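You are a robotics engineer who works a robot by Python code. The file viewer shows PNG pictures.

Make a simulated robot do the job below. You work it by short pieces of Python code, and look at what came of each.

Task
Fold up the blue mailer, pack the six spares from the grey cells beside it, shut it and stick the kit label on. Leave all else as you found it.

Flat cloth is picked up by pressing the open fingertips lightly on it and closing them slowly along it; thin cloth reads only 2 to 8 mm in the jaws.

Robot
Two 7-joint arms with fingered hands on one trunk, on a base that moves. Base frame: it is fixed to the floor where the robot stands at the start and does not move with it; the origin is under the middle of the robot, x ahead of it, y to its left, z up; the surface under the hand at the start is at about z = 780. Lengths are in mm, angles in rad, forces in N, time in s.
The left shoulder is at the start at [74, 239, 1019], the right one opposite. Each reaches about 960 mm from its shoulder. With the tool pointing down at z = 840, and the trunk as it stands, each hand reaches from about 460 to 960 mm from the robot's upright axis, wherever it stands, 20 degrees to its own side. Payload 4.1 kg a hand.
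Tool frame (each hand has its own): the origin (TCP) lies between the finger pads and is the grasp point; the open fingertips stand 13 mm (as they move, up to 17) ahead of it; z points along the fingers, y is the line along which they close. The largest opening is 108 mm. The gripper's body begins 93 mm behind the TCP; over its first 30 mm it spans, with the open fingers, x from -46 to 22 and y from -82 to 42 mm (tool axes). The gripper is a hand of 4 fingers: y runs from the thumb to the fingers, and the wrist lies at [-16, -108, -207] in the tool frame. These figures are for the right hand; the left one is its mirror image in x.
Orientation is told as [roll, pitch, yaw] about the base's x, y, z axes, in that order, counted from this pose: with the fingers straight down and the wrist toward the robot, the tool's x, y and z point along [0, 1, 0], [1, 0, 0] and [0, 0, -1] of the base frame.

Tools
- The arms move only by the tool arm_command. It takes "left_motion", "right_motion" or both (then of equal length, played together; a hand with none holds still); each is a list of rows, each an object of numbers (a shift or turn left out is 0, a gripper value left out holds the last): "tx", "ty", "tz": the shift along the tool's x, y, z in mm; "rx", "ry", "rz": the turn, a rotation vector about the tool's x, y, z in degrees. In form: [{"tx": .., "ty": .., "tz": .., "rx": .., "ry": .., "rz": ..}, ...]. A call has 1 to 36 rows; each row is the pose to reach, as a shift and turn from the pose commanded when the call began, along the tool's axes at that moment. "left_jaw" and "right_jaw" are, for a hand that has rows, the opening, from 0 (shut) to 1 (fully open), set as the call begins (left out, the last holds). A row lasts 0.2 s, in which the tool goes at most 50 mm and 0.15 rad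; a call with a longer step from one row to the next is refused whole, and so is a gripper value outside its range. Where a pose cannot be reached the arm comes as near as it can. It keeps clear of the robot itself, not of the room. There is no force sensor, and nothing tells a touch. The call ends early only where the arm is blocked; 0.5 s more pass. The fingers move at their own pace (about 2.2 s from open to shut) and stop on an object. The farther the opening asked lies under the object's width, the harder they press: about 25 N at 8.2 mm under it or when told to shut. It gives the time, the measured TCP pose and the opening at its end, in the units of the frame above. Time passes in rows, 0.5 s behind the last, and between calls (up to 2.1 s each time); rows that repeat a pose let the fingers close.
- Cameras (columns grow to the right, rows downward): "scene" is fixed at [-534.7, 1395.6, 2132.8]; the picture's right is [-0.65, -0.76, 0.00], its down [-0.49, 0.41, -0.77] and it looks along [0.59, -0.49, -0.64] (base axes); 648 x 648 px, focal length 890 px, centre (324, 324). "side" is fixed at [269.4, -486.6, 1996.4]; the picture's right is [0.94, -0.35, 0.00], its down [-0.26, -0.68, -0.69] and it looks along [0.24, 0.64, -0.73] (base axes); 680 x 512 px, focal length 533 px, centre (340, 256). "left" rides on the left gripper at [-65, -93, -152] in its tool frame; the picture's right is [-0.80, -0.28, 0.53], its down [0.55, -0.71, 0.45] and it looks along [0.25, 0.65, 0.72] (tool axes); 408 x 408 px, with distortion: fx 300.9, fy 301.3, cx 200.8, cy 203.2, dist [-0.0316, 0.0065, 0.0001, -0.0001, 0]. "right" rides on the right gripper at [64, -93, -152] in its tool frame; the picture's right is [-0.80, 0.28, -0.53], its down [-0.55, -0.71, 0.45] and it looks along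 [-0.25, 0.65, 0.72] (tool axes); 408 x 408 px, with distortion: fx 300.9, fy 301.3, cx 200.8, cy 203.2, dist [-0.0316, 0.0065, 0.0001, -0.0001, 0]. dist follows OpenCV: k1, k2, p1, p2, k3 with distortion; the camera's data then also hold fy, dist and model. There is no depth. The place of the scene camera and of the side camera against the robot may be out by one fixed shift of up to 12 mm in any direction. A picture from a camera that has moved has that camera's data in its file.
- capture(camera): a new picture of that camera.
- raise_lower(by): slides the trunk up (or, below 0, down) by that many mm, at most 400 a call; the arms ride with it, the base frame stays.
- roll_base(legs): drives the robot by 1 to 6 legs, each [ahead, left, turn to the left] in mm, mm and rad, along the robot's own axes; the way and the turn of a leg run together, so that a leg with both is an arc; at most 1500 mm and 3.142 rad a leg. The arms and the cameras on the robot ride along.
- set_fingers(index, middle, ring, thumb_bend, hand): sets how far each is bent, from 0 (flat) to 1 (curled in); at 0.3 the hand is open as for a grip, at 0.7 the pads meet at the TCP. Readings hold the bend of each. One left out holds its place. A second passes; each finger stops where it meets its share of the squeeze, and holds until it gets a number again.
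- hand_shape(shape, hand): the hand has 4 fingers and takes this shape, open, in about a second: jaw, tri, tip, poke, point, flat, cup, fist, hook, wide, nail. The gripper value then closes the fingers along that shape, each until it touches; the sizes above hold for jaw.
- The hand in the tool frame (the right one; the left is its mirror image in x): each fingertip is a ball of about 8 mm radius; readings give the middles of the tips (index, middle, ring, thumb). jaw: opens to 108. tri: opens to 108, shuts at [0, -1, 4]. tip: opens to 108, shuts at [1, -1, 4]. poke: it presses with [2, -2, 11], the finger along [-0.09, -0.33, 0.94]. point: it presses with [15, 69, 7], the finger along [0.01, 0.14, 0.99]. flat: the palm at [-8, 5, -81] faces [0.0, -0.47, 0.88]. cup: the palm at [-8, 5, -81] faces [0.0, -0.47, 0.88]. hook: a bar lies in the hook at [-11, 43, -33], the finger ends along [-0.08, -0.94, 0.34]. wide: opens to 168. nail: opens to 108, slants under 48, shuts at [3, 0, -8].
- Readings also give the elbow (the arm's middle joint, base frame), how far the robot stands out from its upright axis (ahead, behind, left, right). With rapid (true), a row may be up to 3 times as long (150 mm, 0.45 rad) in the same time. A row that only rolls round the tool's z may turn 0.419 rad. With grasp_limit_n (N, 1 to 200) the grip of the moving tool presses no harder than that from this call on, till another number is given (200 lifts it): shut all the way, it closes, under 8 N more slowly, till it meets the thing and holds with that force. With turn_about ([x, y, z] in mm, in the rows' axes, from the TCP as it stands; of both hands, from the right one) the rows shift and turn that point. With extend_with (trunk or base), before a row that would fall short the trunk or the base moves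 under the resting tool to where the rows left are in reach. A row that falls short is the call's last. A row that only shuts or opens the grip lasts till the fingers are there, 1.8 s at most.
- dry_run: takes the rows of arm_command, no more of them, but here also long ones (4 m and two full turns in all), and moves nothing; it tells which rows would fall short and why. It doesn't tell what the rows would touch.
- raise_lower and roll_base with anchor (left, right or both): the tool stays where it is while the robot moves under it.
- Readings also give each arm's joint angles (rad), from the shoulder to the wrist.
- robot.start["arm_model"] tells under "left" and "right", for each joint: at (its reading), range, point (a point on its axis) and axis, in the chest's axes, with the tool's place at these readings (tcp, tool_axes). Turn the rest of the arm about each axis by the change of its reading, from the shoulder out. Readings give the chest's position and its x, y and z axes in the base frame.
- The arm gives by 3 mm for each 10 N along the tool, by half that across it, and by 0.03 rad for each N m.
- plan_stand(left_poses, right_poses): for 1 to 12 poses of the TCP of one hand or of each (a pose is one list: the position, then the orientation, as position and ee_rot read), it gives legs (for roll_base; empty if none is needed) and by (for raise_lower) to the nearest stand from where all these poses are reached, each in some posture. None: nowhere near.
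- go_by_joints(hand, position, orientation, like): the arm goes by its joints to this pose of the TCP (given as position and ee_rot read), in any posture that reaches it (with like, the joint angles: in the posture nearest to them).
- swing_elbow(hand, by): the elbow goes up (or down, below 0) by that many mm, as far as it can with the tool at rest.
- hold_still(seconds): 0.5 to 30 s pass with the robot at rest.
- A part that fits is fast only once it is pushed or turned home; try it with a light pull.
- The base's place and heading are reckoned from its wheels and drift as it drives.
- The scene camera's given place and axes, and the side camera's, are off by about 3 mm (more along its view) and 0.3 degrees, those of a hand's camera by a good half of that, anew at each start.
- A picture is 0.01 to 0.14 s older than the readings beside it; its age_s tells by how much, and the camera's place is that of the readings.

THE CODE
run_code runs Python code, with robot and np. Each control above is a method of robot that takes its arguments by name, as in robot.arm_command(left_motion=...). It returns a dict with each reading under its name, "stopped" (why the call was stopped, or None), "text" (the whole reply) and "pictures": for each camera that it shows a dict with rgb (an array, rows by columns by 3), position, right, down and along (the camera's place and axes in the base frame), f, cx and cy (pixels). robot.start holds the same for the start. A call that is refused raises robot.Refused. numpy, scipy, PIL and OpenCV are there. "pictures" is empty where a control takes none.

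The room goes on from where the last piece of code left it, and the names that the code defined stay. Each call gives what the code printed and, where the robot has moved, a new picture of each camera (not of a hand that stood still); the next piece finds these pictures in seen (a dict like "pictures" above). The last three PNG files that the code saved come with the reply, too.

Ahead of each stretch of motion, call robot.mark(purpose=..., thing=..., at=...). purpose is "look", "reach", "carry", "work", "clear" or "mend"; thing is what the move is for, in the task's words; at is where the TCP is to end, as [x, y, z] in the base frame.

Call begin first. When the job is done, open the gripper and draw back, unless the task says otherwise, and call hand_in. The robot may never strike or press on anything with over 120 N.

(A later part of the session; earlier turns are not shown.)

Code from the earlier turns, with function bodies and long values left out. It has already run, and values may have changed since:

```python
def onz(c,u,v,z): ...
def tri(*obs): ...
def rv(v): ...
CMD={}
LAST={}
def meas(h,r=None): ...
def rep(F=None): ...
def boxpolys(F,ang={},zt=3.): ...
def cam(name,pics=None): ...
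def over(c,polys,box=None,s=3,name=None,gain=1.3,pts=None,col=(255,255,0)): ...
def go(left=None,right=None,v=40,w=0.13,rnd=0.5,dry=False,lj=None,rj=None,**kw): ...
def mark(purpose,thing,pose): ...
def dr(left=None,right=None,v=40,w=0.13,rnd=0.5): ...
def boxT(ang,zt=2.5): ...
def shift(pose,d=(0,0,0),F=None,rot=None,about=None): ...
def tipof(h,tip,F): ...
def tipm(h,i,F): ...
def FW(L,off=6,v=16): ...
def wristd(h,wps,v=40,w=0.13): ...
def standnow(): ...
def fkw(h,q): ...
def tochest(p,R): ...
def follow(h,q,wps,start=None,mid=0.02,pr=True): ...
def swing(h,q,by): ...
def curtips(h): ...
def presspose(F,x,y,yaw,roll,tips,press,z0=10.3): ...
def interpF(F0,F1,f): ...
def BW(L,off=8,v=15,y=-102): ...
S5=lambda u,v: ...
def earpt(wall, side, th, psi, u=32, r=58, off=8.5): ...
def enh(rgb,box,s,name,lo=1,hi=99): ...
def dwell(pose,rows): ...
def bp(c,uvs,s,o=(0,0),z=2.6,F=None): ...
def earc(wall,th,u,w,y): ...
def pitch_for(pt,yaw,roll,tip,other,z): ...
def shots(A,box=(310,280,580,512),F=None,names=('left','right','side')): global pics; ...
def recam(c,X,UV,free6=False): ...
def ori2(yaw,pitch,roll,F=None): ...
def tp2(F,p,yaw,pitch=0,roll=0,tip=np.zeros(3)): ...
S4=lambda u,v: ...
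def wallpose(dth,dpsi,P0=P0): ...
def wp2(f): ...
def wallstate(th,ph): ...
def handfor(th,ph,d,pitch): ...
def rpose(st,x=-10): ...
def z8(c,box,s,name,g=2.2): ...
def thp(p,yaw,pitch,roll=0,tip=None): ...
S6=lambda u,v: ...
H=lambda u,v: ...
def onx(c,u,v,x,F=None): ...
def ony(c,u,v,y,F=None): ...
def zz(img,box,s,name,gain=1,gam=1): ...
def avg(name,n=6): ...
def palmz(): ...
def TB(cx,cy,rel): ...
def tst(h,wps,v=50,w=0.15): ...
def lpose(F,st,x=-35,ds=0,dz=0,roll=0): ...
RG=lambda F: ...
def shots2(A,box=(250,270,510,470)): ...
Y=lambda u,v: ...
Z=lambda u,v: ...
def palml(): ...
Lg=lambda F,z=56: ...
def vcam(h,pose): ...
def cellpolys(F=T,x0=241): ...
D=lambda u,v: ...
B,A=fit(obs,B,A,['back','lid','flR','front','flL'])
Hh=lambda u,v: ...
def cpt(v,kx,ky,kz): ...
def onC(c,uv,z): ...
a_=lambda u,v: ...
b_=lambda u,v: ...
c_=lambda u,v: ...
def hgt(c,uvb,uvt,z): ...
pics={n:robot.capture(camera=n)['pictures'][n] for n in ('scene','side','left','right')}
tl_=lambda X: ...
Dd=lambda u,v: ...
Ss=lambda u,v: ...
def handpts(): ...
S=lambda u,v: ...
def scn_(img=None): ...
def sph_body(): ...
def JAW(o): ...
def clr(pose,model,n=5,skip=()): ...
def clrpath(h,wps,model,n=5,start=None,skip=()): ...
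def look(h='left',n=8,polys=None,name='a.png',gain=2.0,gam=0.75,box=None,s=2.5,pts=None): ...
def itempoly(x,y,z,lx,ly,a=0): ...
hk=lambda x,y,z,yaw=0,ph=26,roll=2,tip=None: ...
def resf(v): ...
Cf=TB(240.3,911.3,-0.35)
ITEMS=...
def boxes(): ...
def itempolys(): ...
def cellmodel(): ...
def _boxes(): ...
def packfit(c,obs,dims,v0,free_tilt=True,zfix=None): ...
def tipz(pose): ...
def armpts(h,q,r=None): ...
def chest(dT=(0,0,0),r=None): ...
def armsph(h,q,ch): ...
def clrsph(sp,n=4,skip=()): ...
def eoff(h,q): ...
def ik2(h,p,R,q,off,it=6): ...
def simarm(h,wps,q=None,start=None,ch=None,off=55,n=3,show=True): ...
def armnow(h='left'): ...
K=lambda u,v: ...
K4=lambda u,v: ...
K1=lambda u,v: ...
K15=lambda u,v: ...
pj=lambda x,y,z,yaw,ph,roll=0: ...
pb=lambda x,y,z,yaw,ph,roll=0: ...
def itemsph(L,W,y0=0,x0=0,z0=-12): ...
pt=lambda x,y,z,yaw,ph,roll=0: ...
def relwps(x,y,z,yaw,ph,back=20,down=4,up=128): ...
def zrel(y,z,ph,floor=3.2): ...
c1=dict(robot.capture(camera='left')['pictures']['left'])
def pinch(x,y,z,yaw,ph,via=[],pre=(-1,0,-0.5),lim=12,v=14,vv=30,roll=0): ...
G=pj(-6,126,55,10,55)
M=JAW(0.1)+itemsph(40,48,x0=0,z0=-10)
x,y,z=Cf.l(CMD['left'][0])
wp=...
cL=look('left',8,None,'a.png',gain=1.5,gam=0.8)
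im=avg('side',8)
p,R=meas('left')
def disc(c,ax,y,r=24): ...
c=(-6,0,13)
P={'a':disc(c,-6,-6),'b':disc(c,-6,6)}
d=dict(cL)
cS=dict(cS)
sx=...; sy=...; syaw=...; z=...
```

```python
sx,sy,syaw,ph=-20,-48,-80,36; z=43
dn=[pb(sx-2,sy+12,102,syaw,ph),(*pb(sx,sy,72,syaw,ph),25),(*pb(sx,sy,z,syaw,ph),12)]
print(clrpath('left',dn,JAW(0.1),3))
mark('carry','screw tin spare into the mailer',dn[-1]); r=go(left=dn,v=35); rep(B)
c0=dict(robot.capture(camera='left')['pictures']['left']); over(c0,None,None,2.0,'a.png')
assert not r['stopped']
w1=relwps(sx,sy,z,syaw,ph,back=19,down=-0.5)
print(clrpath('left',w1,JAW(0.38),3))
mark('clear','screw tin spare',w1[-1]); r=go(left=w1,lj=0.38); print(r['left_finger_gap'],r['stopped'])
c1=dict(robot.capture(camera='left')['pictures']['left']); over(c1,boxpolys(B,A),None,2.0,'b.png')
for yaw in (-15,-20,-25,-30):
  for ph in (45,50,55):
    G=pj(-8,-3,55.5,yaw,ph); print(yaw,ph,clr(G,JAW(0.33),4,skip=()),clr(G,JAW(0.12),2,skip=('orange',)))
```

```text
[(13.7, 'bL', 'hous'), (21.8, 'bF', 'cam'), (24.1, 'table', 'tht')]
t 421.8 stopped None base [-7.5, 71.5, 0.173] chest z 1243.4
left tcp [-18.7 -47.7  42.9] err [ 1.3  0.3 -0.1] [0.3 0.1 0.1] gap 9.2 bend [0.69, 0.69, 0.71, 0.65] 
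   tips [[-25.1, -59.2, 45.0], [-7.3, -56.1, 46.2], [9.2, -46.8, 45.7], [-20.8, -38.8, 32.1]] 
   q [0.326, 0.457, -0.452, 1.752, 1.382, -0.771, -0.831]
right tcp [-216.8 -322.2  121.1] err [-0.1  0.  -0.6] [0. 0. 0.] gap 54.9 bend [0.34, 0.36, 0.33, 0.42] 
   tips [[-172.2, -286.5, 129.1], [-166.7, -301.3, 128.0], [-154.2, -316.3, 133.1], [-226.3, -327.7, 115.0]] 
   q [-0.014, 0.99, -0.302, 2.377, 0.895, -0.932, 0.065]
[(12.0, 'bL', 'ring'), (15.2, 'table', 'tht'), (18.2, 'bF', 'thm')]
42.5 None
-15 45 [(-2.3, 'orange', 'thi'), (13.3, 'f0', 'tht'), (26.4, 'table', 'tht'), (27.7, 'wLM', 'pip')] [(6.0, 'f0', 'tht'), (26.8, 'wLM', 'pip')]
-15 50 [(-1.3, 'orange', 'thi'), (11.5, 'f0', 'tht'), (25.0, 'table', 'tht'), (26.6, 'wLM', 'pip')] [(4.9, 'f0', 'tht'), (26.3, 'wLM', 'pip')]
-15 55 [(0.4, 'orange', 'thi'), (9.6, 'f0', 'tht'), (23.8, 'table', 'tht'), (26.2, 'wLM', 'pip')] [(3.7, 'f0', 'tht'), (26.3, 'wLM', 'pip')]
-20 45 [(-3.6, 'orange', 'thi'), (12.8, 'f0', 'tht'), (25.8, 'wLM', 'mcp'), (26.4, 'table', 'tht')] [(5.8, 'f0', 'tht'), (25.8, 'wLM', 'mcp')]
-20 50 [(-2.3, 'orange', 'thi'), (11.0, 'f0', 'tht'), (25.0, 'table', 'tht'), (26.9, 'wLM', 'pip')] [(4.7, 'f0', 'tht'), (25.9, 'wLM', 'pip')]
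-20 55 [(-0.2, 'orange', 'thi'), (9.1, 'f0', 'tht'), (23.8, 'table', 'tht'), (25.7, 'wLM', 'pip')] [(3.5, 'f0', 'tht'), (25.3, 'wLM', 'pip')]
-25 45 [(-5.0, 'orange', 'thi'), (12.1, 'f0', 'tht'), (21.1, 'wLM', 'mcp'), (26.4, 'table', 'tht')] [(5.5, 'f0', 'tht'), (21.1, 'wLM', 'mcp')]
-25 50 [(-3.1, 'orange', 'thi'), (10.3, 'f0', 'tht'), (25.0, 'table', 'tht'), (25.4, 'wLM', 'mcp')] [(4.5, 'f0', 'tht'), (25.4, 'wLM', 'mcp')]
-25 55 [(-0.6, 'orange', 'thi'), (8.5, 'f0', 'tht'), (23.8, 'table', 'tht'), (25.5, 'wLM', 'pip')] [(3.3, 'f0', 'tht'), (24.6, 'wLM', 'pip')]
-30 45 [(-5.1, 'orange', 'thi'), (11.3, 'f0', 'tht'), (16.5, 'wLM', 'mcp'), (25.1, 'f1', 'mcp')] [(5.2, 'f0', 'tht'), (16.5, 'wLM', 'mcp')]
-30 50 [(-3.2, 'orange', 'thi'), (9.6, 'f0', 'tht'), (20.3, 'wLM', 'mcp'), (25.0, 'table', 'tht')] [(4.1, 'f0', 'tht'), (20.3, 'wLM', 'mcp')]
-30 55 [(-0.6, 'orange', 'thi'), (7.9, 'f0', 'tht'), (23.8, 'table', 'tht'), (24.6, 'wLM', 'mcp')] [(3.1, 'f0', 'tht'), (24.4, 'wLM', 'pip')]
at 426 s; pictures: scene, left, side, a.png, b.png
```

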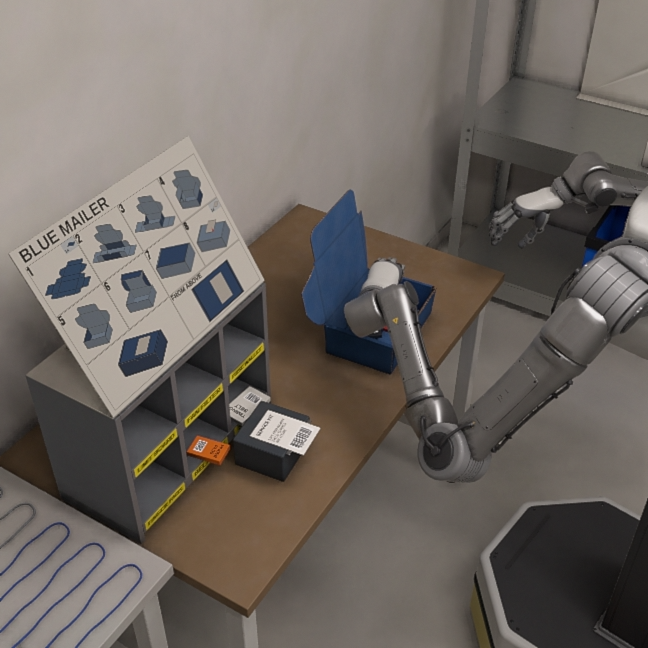

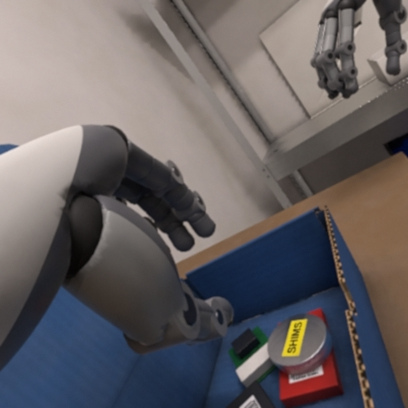

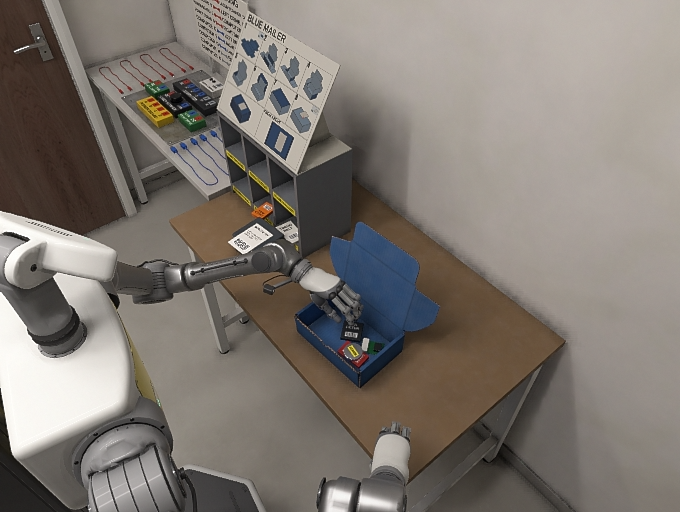

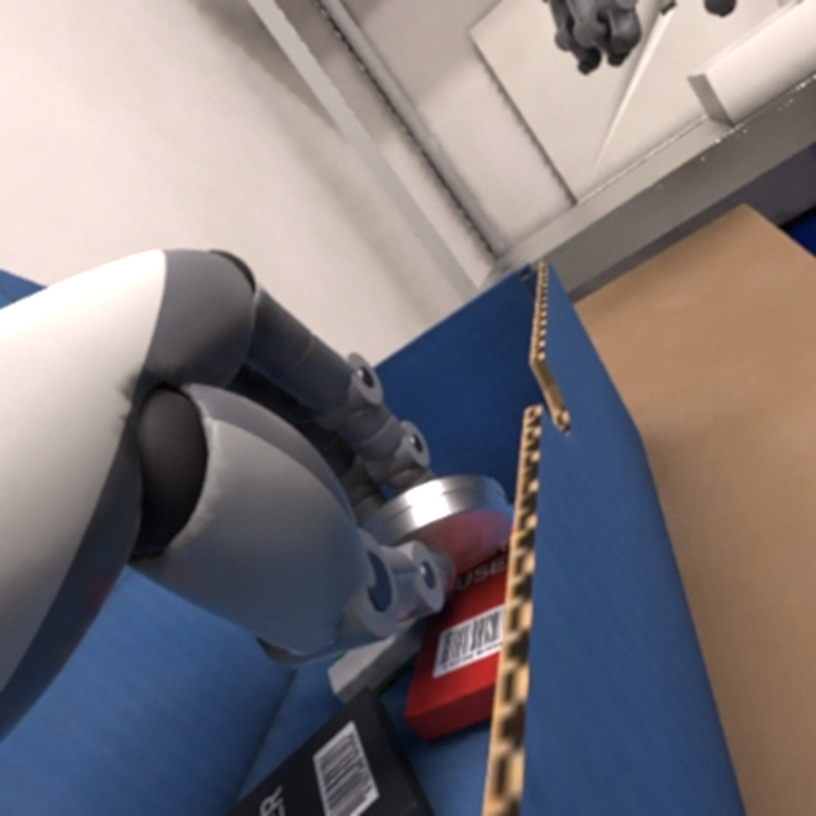

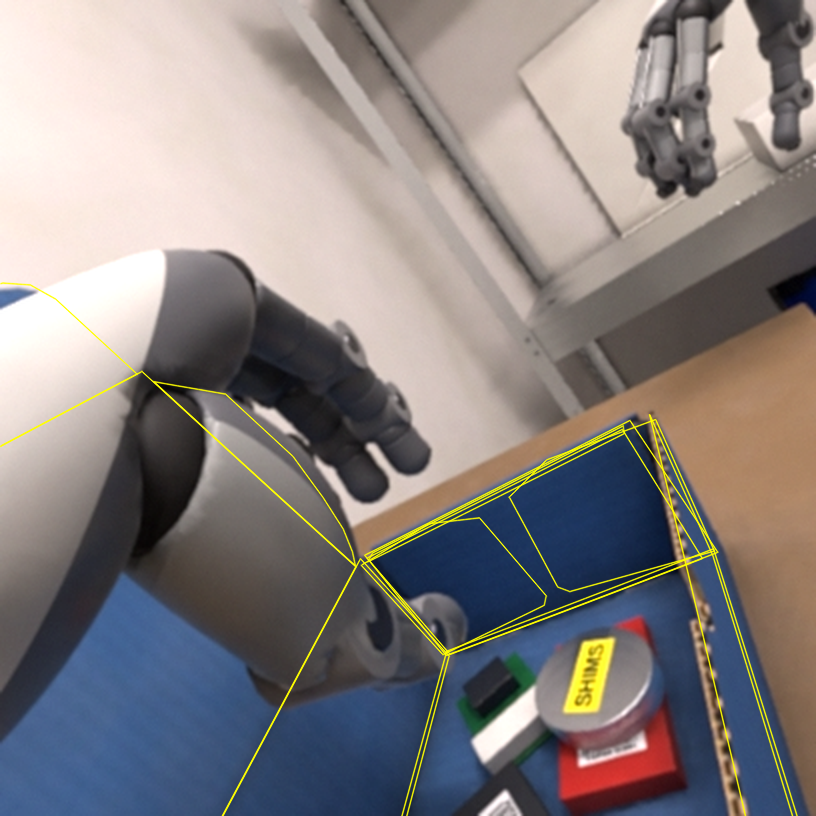

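```python
for yaw,ph in ((-2,55),(-6,55),(-10,55),(-14,55)):
    d=np.array([np.cos(np.radians(yaw)),np.sin(np.radians(yaw))])
    a=np.array([-13,-4])-58*d
    w2=[pt(100,590,190,-40,42),pt(112,800,185,-18,50),pj(a[0]-25,a[1]+22,125,yaw,ph-1)]
    w3=[pj(a[0],a[1]+8,56,yaw,ph),pj(a[0]+15,a[1],51,yaw,ph),(*pj(-13,-4,51,yaw,ph),14)]
    print(yaw,ph,clrpath('left',w2+w3,JAW(0.4),5))
    for off in (120,165): simarm('left',w2+w3,off=off)
print(dr(left=w2+w3))
```

```text
-2 55 [(5.5, 'orange', 'idx'), (14.4, 'label', 'cam'), (16.2, 'disp', 'idx'), (16.2, 'table', 'tht'), (17.5, 'f0', 'tht')]
  q [-0.02, 0.57, 0.45, 1.4, 2.01, -0.37, -1.47] a6 [-0.04, -0.1, 0.99] elbow [-554.0, -109.0, 150.0] err 0.0 [(39.7, 'table', 'wcap'), (82.5, 'label', 'wcap'), (84.8, 'disp', 'wcap')]
  q [-0.06, 0.79, 0.22, 1.26, 2.85, -0.32, -2.08] a6 [-0.01, 0.48, 0.88] elbow [-554.0, -50.0, 200.0] err 0.5 [(34.7, 'table', 'wcap'), (73.0, 'label', 'wcap'), (76.2, 'disp', 'wcap')]
-6 55 [(5.5, 'orange', 'idx'), (16.2, 'table', 'tht'), (17.3, 'f0', 'tht'), (18.4, 'disp', 'idx'), (21.8, 'label', 'cam')]
  q [-0.01, 0.61, 0.45, 1.33, 2.12, -0.47, -1.55] a6 [-0.04, -0.02, 1.0] elbow [-548.0, -98.0, 159.0] err 0.0 [(41.3, 'table', 'wcap'), (91.4, 'label', 'wcap'), (92.2, 'disp', 'wcap')]
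  q [-0.04, 0.83, 0.19, 1.2, 2.85, -0.42, -2.04] a6 [0.02, 0.45, 0.89] elbow [-546.0, -42.0, 210.0] err 0.5 [(35.0, 'table', 'wcap'), (83.7, 'label', 'wcap'), (85.8, 'disp', 'wcap')]
-10 55 [(5.5, 'orange', 'idx'), (16.2, 'table', 'tht'), (17.0, 'f0', 'tht'), (20.2, 'disp', 'idx'), (29.4, 'wLM', 'dip')]
  q [0.0, 0.66, 0.43, 1.25, 2.22, -0.56, -1.62] a6 [-0.03, 0.05, 1.0] elbow [-539.0, -85.0, 171.0] err 0.0 [(40.8, 'table', 'wcap'), (95.1, 'lid', 'wcap'), (98.6, 'disp', 'wcap')]
  q [-0.01, 0.86, 0.15, 1.13, 2.85, -0.51, -2.02] a6 [0.05, 0.43, 0.9] elbow [-536.0, -36.0, 220.0] err 0.6 [(35.3, 'table', 'wcap'), (93.7, 'lid', 'wcap'), (95.2, 'label', 'wcap')]
-14 55 [(5.5, 'orange', 'idx'), (16.2, 'table', 'tht'), (16.6, 'f0', 'tht'), (21.5, 'disp', 'idx'), (28.7, 'wLM', 'dip')]
  q [0.02, 0.72, 0.39, 1.16, 2.34, -0.65, -1.7] a6 [-0.0, 0.13, 0.99] elbow [-529.0, -70.0, 186.0] err 0.0 [(39.3, 'table', 'wcap'), (95.0, 'lid', 'wcap'), (105.8, 'disp', 'wcap')]
  q [0.02, 0.89, 0.12, 1.05, 2.85, -0.62, -2.0] a6 [0.07, 0.41, 0.91] elbow [-523.0, -31.0, 229.0] err 0.8 [(35.4, 'table', 'wcap'), (93.6, 'lid', 'wcap'), (103.4, 'disp', 'wcap')]
n=24 every row is in reach
at 426 s; pictures: scene, side
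```

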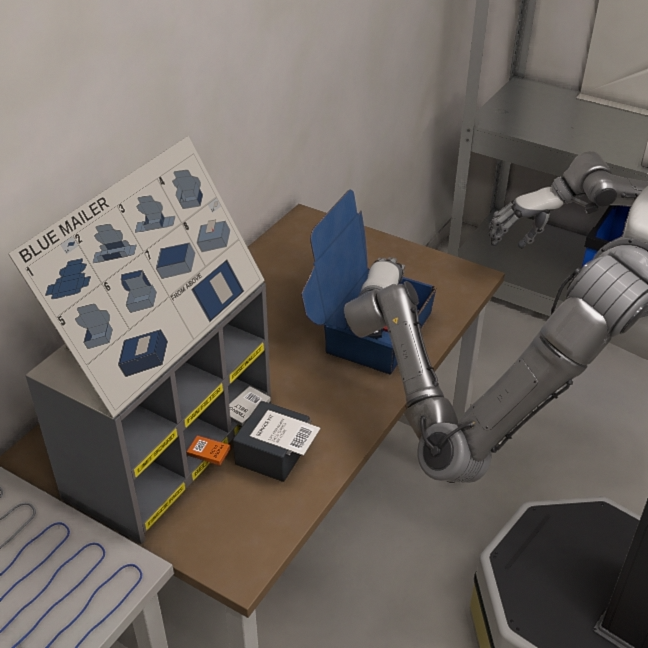

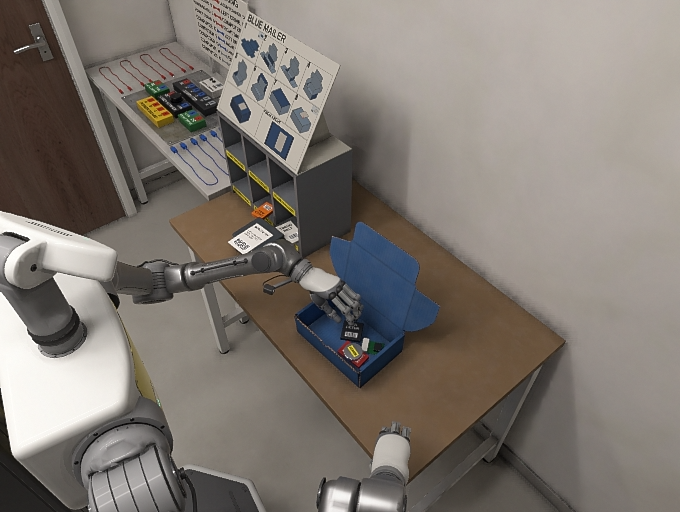

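```python
yaw,ph=-6,55
w2=[pt(100,590,190,-40,42),pt(112,810,180,-16,50),pj(-100,30,125,yaw,ph-1),(*pj(-72,6,58,yaw,ph),30)]
print(clrpath('left',w2,JAW(0.4),4))
mark('reach','orange pad pack spare',pj(-13,-4,55,yaw,ph)); r=go(left=w2,v=45,lj=0.4); rep(Cf); armnow()
cL=look('left',8,{**cellmodel(),**itempolys()},'a.png',gain=2.2)
o=eoff('left',np.array(LAST['r']['left_joint angles']))
for off in (o-30,o,o+15): simarm('left',[pj(-13,-4,51,yaw,ph)],off=off)
```

```text
[(16.8, 'orange', 'mid'), (23.2, 'disp', 'idx'), (23.2, 'table', 'tht'), (40.8, 'bL', 'tht')]
t 430.3 stopped None base [-7.5, 71.5, 0.173] chest z 1244.5
left tcp [-71.7   6.6  58.7] err [0.3 0.6 0.7] [ 0.1  0.2 -0.1] gap 43.7 bend [0.54, 0.54, 0.54, 0.53] 
   tips [[-52.7, -4.7, 79.9], [-50.7, 14.4, 80.1], [-51.7, 32.1, 83.6], [-85.2, 10.3, 33.9]] 
   q [-0.115, 0.489, 0.616, 1.531, 1.869, -0.567, -1.353]
right tcp [-269.2 -877.3  120.4] err [-0.4  1.6 -1.3] [0. 0. 0.] gap 54.9 bend [0.34, 0.36, 0.33, 0.42] 
   tips [[-228.2, -837.6, 128.4], [-221.3, -851.9, 127.3], [-207.5, -865.6, 132.4], [-278.2, -883.6, 114.3]] 
   q [-0.012, 0.988, -0.304, 2.374, 0.895, -0.93, 0.063]
arm [(64.6, 'table', 'wcap'), (140.1, 'label', 'wcap'), (148.7, 'disp', 'wcap')] off 117 a6 [-0.06 -0.22  0.97]
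  q [0.04, 0.5, 0.59, 1.36, 1.86, -0.57, -1.43] a6 [-0.05, -0.14, 0.99] elbow [-536.0, -132.0, 139.0] err 0.0 [(39.7, 'table', 'wcap'), (92.6, 'disp', 'wcap'), (93.8, 'label', 'wcap')]
  q [-0.01, 0.6, 0.46, 1.33, 2.09, -0.47, -1.54] a6 [-0.04, -0.03, 1.0] elbow [-547.0, -100.0, 158.0] err 0.0 [(41.6, 'table', 'wcap'), (91.6, 'label', 'wcap'), (92.3, 'disp', 'wcap')]
  q [-0.02, 0.67, 0.39, 1.31, 2.27, -0.43, -1.64] a6 [-0.03, 0.08, 1.0] elbow [-550.0, -82.0, 171.0] err 0.0 [(40.6, 'table', 'wcap'), (89.6, 'label', 'wcap'), (91.6, 'disp', 'wcap')]
at 430 s; pictures: scene, left, side, a.png
```

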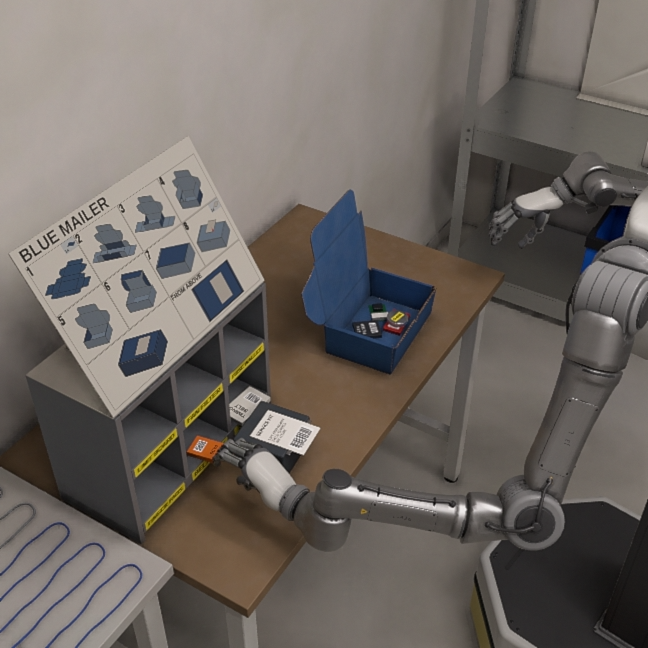

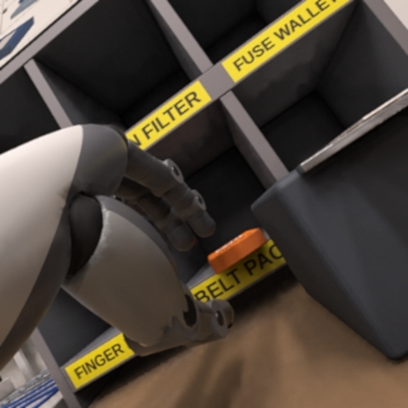

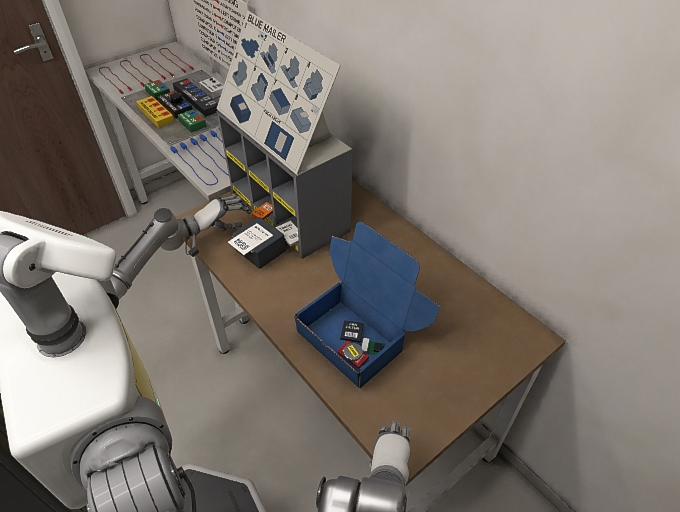

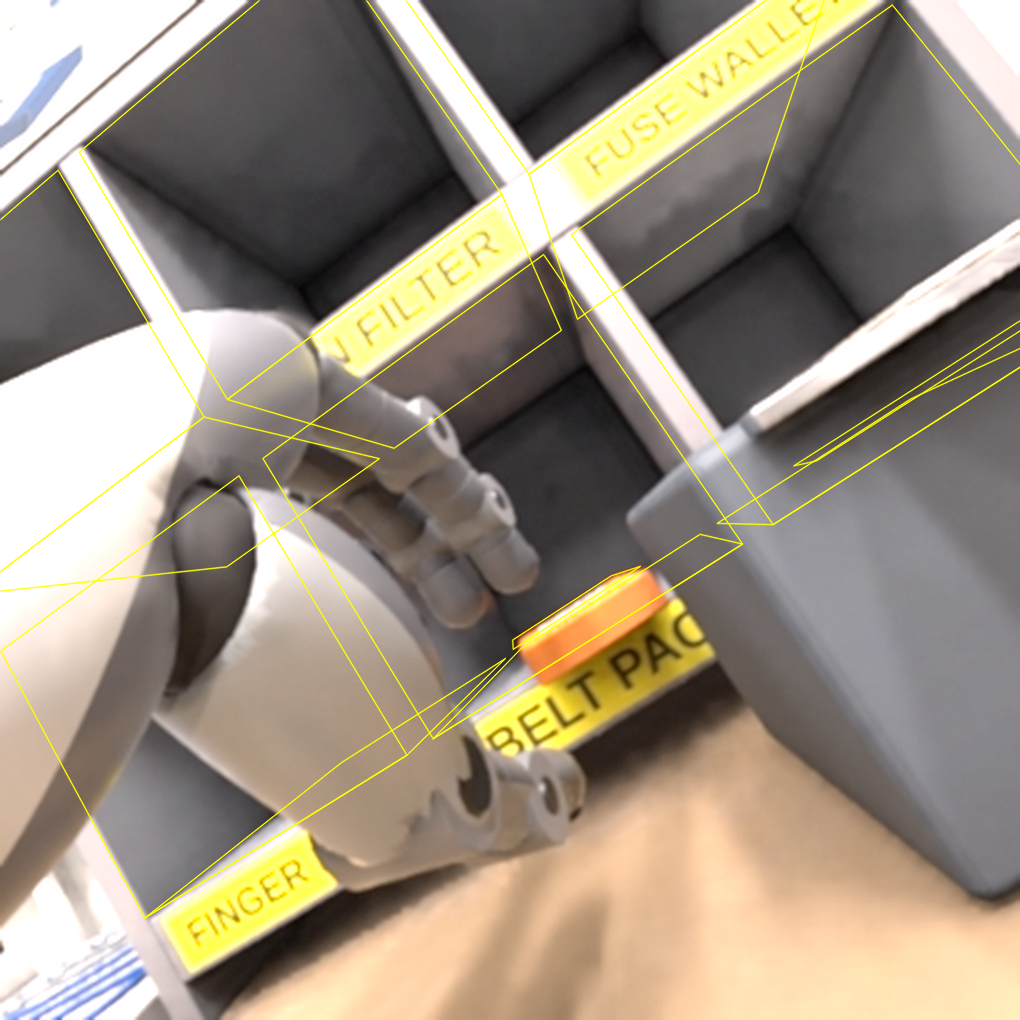

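```python
via=[pj(-56,0,51.5,yaw,ph)]
G=pj(-12,-5,51,yaw,ph); print(clrpath('left',via+[(*G,14)],JAW(0.4),5))
r=pinch(-11,-5,56.5,yaw,ph,via=via,pre=(-1,0,-5.5),vv=20); armnow()
cL=look('left',8,None,'a.png',gain=2.2,box=(150,170,330,340),s=6)
```

```text
[(5.5, 'orange', 'idx'), (15.8, 'disp', 'idx'), (16.2, 'table', 'tht'), (16.3, 'f0', 'tht'), (20.5, 'label', 'cam')]
err [ 0.2 -1.8  0.3]
t 433.7 stopped None base [-7.5, 71.5, 0.173] chest z 1243.1
left tcp [-10.9  -2.2  56.8] err [0.2 1.3 0.5] [ 0.1  0.2 -0.1] gap 18.9 bend [0.65, 0.65, 0.69, 0.6] 
   tips [[-0.7, -13.1, 66.2], [1.3, 7.0, 66.4], [-2.3, 25.3, 64.4], [-21.1, 0.0, 36.8]] 
   q [0.023, 0.517, 0.564, 1.398, 1.843, -0.539, -1.379]
right tcp [-269.3 -877.3  120.5] err [-0.4  1.5 -1.2] [0. 0. 0.] gap 54.9 bend [0.34, 0.36, 0.33, 0.42] 
   tips [[-228.2, -837.7, 128.5], [-221.4, -852.0, 127.4], [-207.5, -865.7, 132.5], [-278.2, -883.7, 114.4]] 
   q [-0.012, 0.99, -0.302, 2.375, 0.897, -0.932, 0.066]
arm [(49.1, 'table', 'wcap'), (94.4, 'label', 'wcap'), (94.8, 'disp', 'wcap')] off 95 a6 [-0.06 -0.19  0.98]
at 434 s; pictures: scene, left, side, a.png
```

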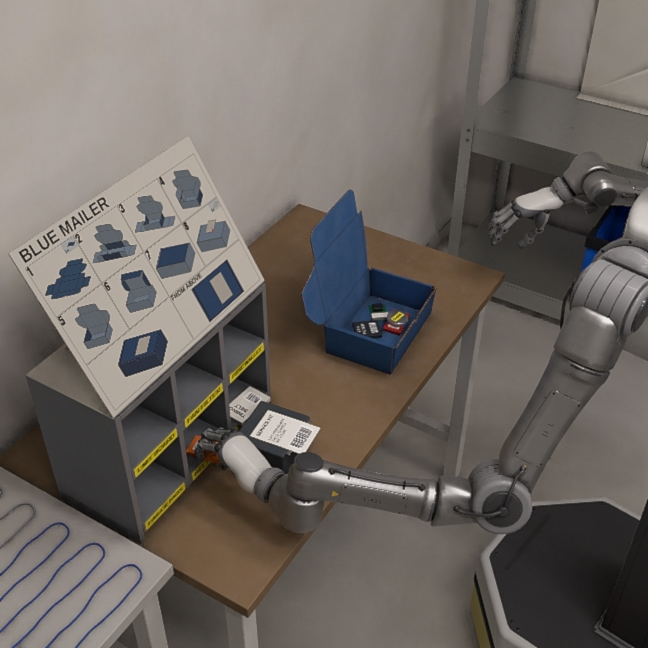

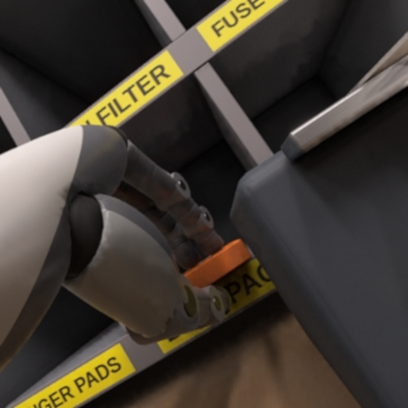

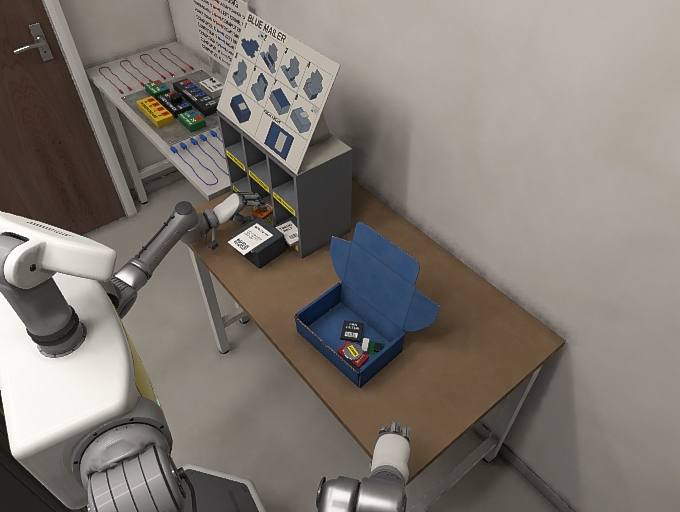

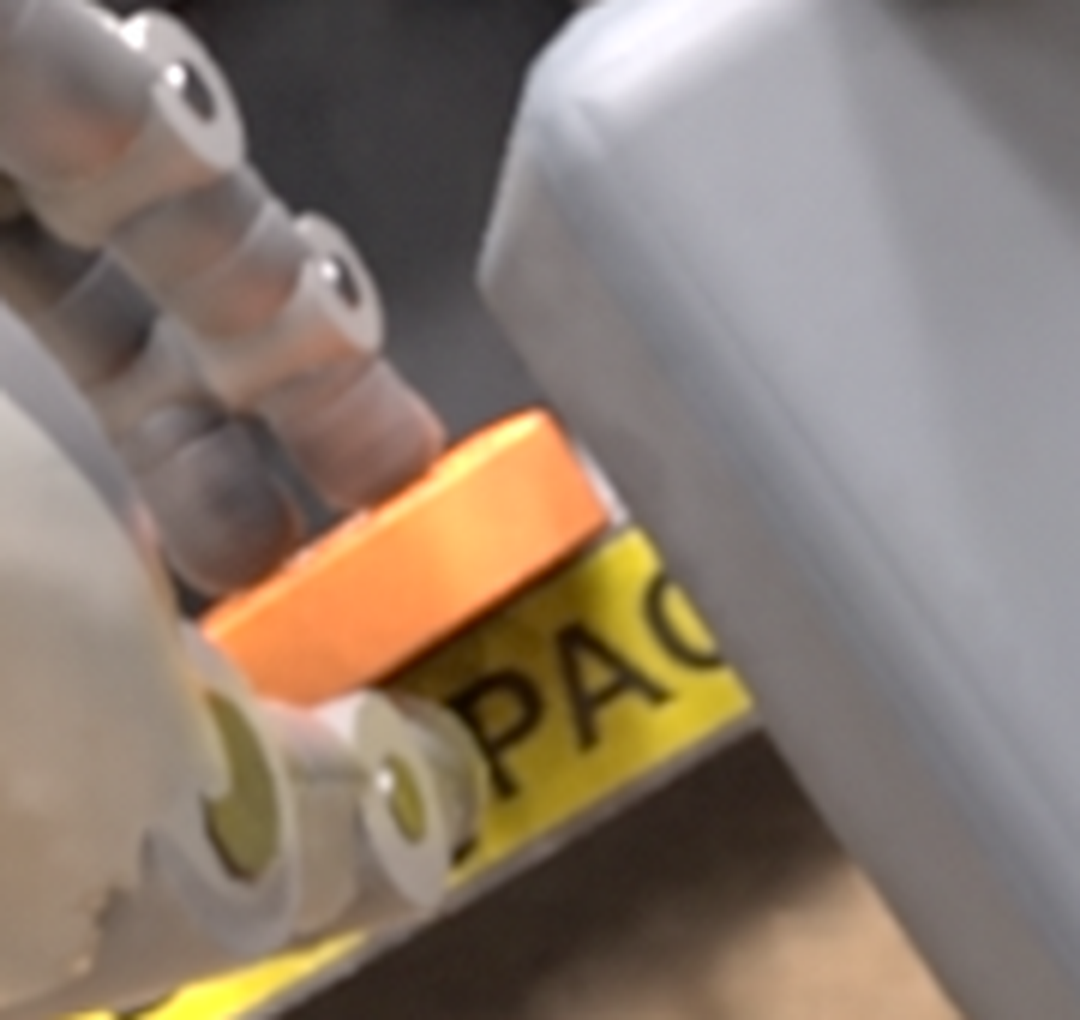

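```python
ITEMS.pop('orange',None)
x,y,z=Cf.l(CMD['left'][0])
wp=[(*pj(x,y+1,z+8,yaw,ph),4),(*pj(x-3,y+4,z+30,yaw,ph),9)]
mark('carry','orange pad pack spare into the mailer',pb(28,-25,50,-65,33))
r=go(left=wp,rnd=0.3); rep(Cf)
cL=look('left',8,None,'a.png',gain=2.0,box=(150,170,330,340),s=6)
```

```text
t 435.6 stopped None base [-7.5, 71.5, 0.173] chest z 1243.1
left tcp [-13.4   1.   85. ] err [ 0.7  0.6 -1.3] [ 0.2  0.3 -0.1] gap 9.9 bend [0.7, 0.69, 0.71, 0.65] 
   tips [[-6.1, -7.9, 90.1], [-3.7, 10.3, 89.9], [-8.0, 28.7, 89.3], [-19.7, 1.5, 73.2]] 
   q [-0.016, 0.565, 0.522, 1.485, 1.785, -0.478, -1.237]
right tcp [-269.2 -877.2  120.5] err [-0.4  1.7 -1.2] [0. 0. 0.] gap 54.9 bend [0.34, 0.36, 0.33, 0.42] 
   tips [[-228.2, -837.5, 128.5], [-221.3, -851.8, 127.4], [-207.5, -865.5, 132.5], [-278.1, -883.5, 114.4]] 
   q [-0.012, 0.99, -0.302, 2.375, 0.897, -0.932, 0.066]
at 436 s; pictures: scene, left, side, a.png
```

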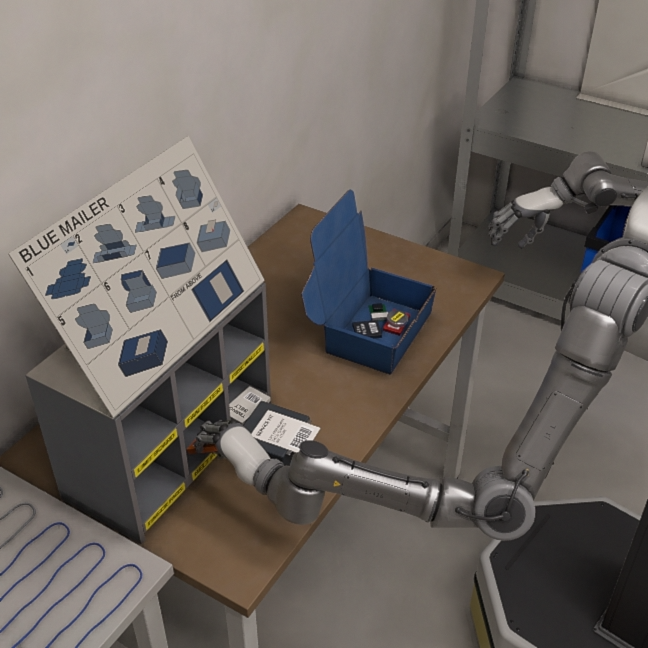

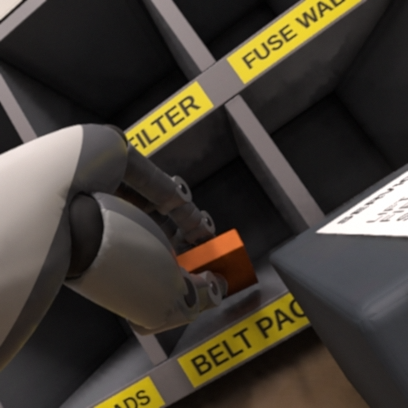

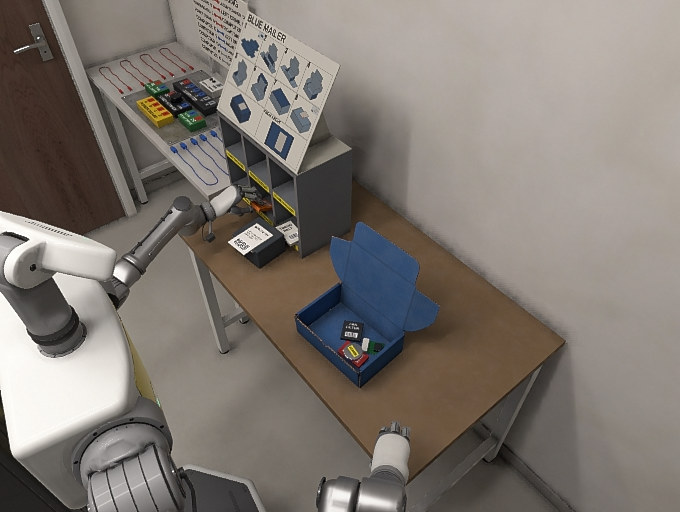

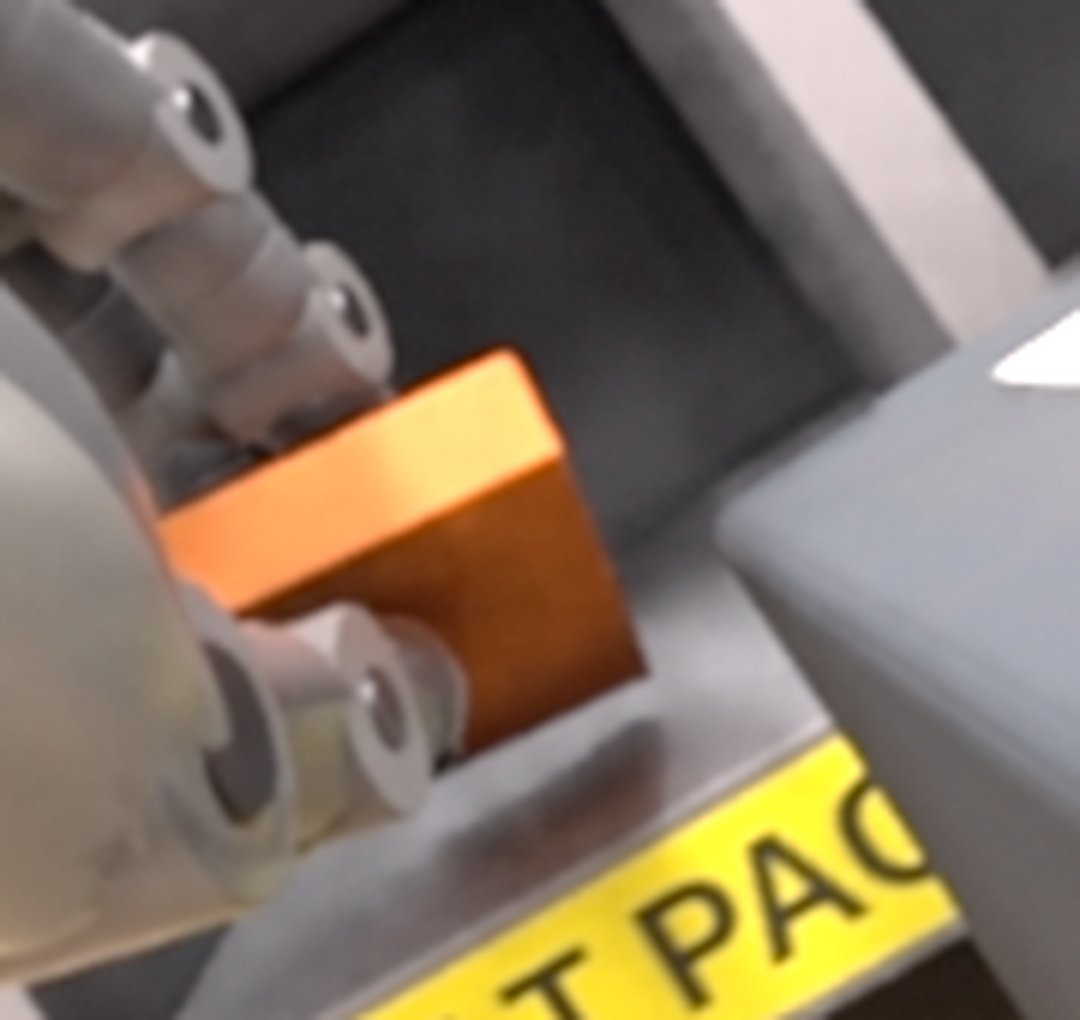

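```python
M=JAW(0.1)+itemsph(52,56,x0=0,z0=-26)
sx,sy,syaw=24,-50,-76
wp=[(*pj(-55,12,128,yaw,55),24),pj(-100,-15,172,-12,52),pt(112,720,195,-25,46),pt(112,570,185,-45,40),pb(sx-10,sy+35,132,syaw+3,35)]
print(clrpath('left',wp,M,5))
for off in (95,150): simarm('left',wp,off=off)
r=go(left=wp,v=42); rep(B); armnow()
cL=look('left',8,None,'a.png',gain=1.5,gam=0.8)
im=avg('side',8); zz(im,(290,270,410,390),8,'b.png',1.3,0.8)
```

```text
[(8.4, 'f0', 'item'), (20.5, 'disp', 'item'), (24.6, 'f1', 'pip'), (25.2, 'label', 'cam'), (26.5, 'wLM', 'dip')]
  q [0.32, 0.32, -0.18, 1.9, 1.14, -1.05, -0.62] a6 [-0.69, -0.47, 0.55] elbow [-435.0, -239.0, 128.0] err 0.0 [(69.5, 'lid', 'wcap'), (72.9, 'table', 'wcap'), (101.0, 'disp', 'wcap')]
  q [0.35, 0.49, -0.34, 1.9, 1.2, -0.85, -0.52] a6 [-0.74, -0.47, 0.47] elbow [-419.0, -185.0, 156.0] err 0.0 [(67.9, 'lid', 'wcap'), (75.6, 'table', 'wcap'), (97.7, 'label', 'wcap')]
t 440.8 stopped None base [-7.5, 71.5, 0.173] chest z 1243.0
left tcp [ 14.  -17.4 133.6] err [-0.  -2.4  1.6] [0.1 0.1 0.1] gap 7.1 bend [0.7, 0.69, 0.71, 0.65] 
   tips [[8.1, -28.2, 134.9], [25.1, -24.0, 135.4], [41.6, -12.4, 135.6], [10.9, -7.2, 123.7]] 
   q [0.372, 0.557, -0.408, 1.925, 1.194, -0.78, -0.466]
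right tcp [-216.6 -322.   120.3] err [ 0.1  0.2 -1.4] [0. 0. 0.] gap 54.9 bend [0.34, 0.36, 0.33, 0.42] 
   tips [[-172.1, -286.4, 128.3], [-166.6, -301.2, 127.2], [-154.0, -316.1, 132.3], [-226.1, -327.6, 114.2]] 
   q [-0.014, 0.99, -0.3, 2.379, 0.895, -0.932, 0.066]
arm [(68.8, 'lid', 'wcap'), (129.4, 'bL', 'wcap'), (143.4, 'bF', 'wcap')] off 169 a6 [-0.78 -0.47  0.42]
at 441 s; pictures: scene, left, side, a.png, b.png
```

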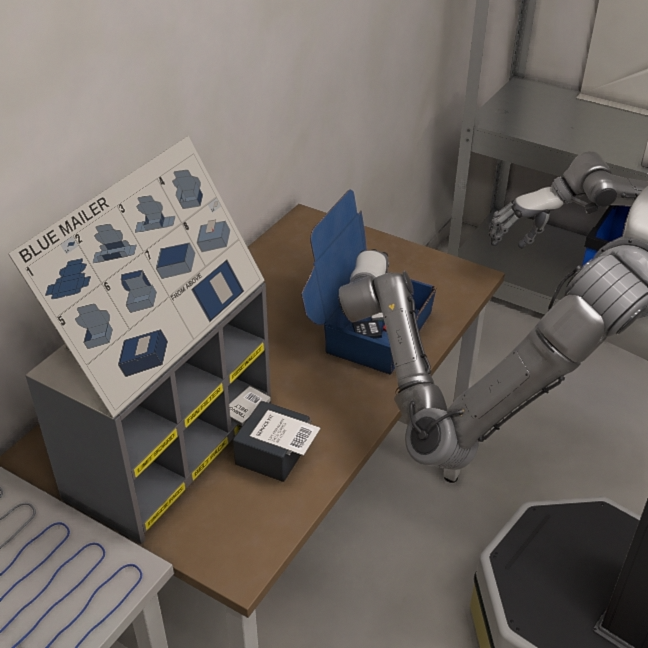

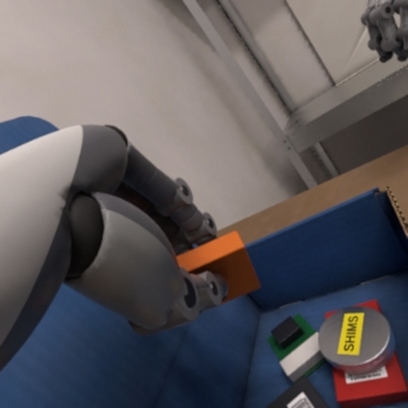

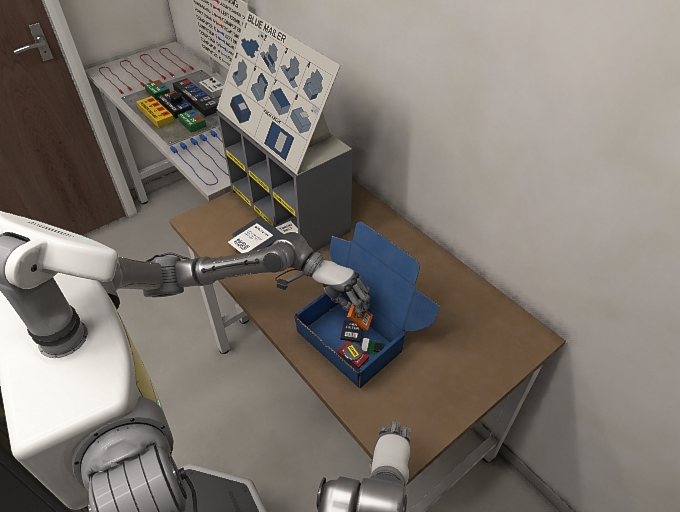

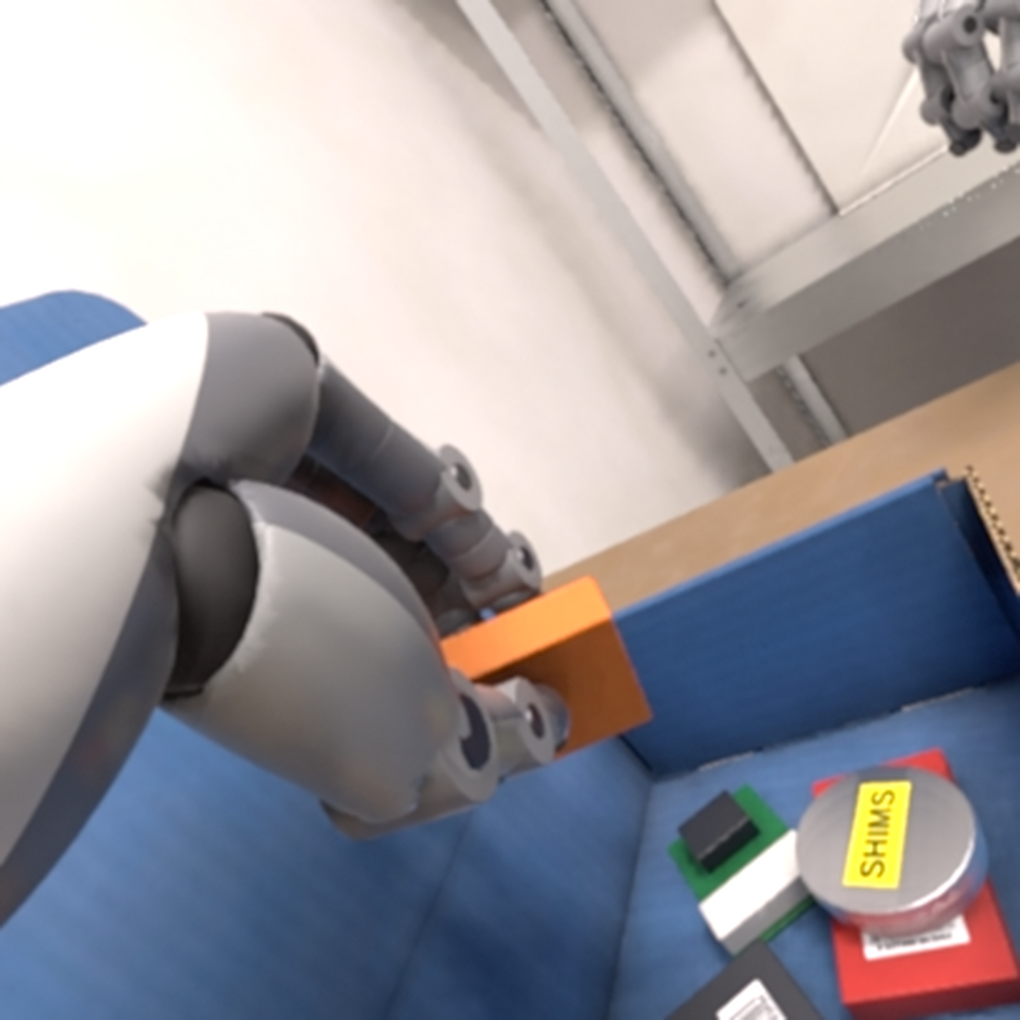

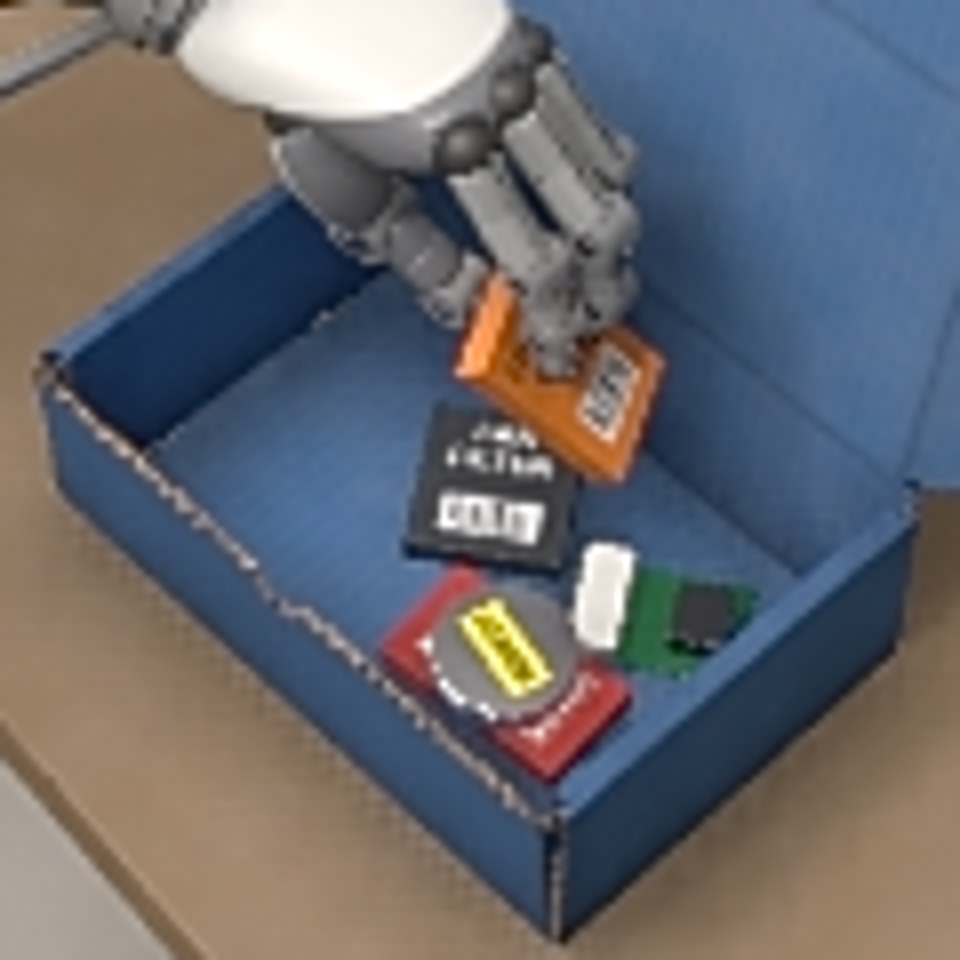

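```python
p,R=meas('left'); cS=cam('side',pics)
def tt(a,b):
    X,e=tri((cL,a[0]/2.5,a[1]/2.5),(cS,290+b[0]/8,270+b[1]/8)); print(B.l(X).round(1),(R.T@(X-p)).round(1),e); return X
tt((612,618),(458,378)); Xf=tt((651,718),(603,481)); tt((589,577),(492,372))
print('chip');tt((725,792),(730,650)); tt((680,830),(730,587))
print('block'); tt((700,905),(632,545))
print('filter'); tt((760,942),(557,562))
```

```text
[-18.9 -12.6 135.9] [-30.1 -10.4 -10. ] [array([ 2.2, -0. ]), array([ 0.2, -0.4])]
[ 12.5 -47.7  83.4] [-10.3  -5.3  57.5] [array([ 0.2, -0. ]), array([-0., -0.])]
[-14.3 -22.5 142.9] [-28.5   2.5  -9.6] [array([ 0.7, -0. ]), array([ 0. , -0.1])]
chip
[ 33.5 -90.2  10.3] [ -2.6  -8.6 144.2] [array([0.9, 0. ]), array([ 0.1, -0.2])]
[ 49.8 -74.6  13.3] [ 17.6 -15.2 135.9] [array([0.4, 0. ]), array([ 0. , -0.1])]
block
[ 37.4 -40.5  14.7] [ 15.7 -44.1 114.1] [array([ 0.1, -0. ]), array([-0.,  0.])]
filter
[ 16.4 -26.3  12.2] [ -0.2 -61.8 104.9] [array([1.1, 0.1]), array([ 0.1, -0.2])]
at 441 s; pictures: none, as the robot has not moved
```

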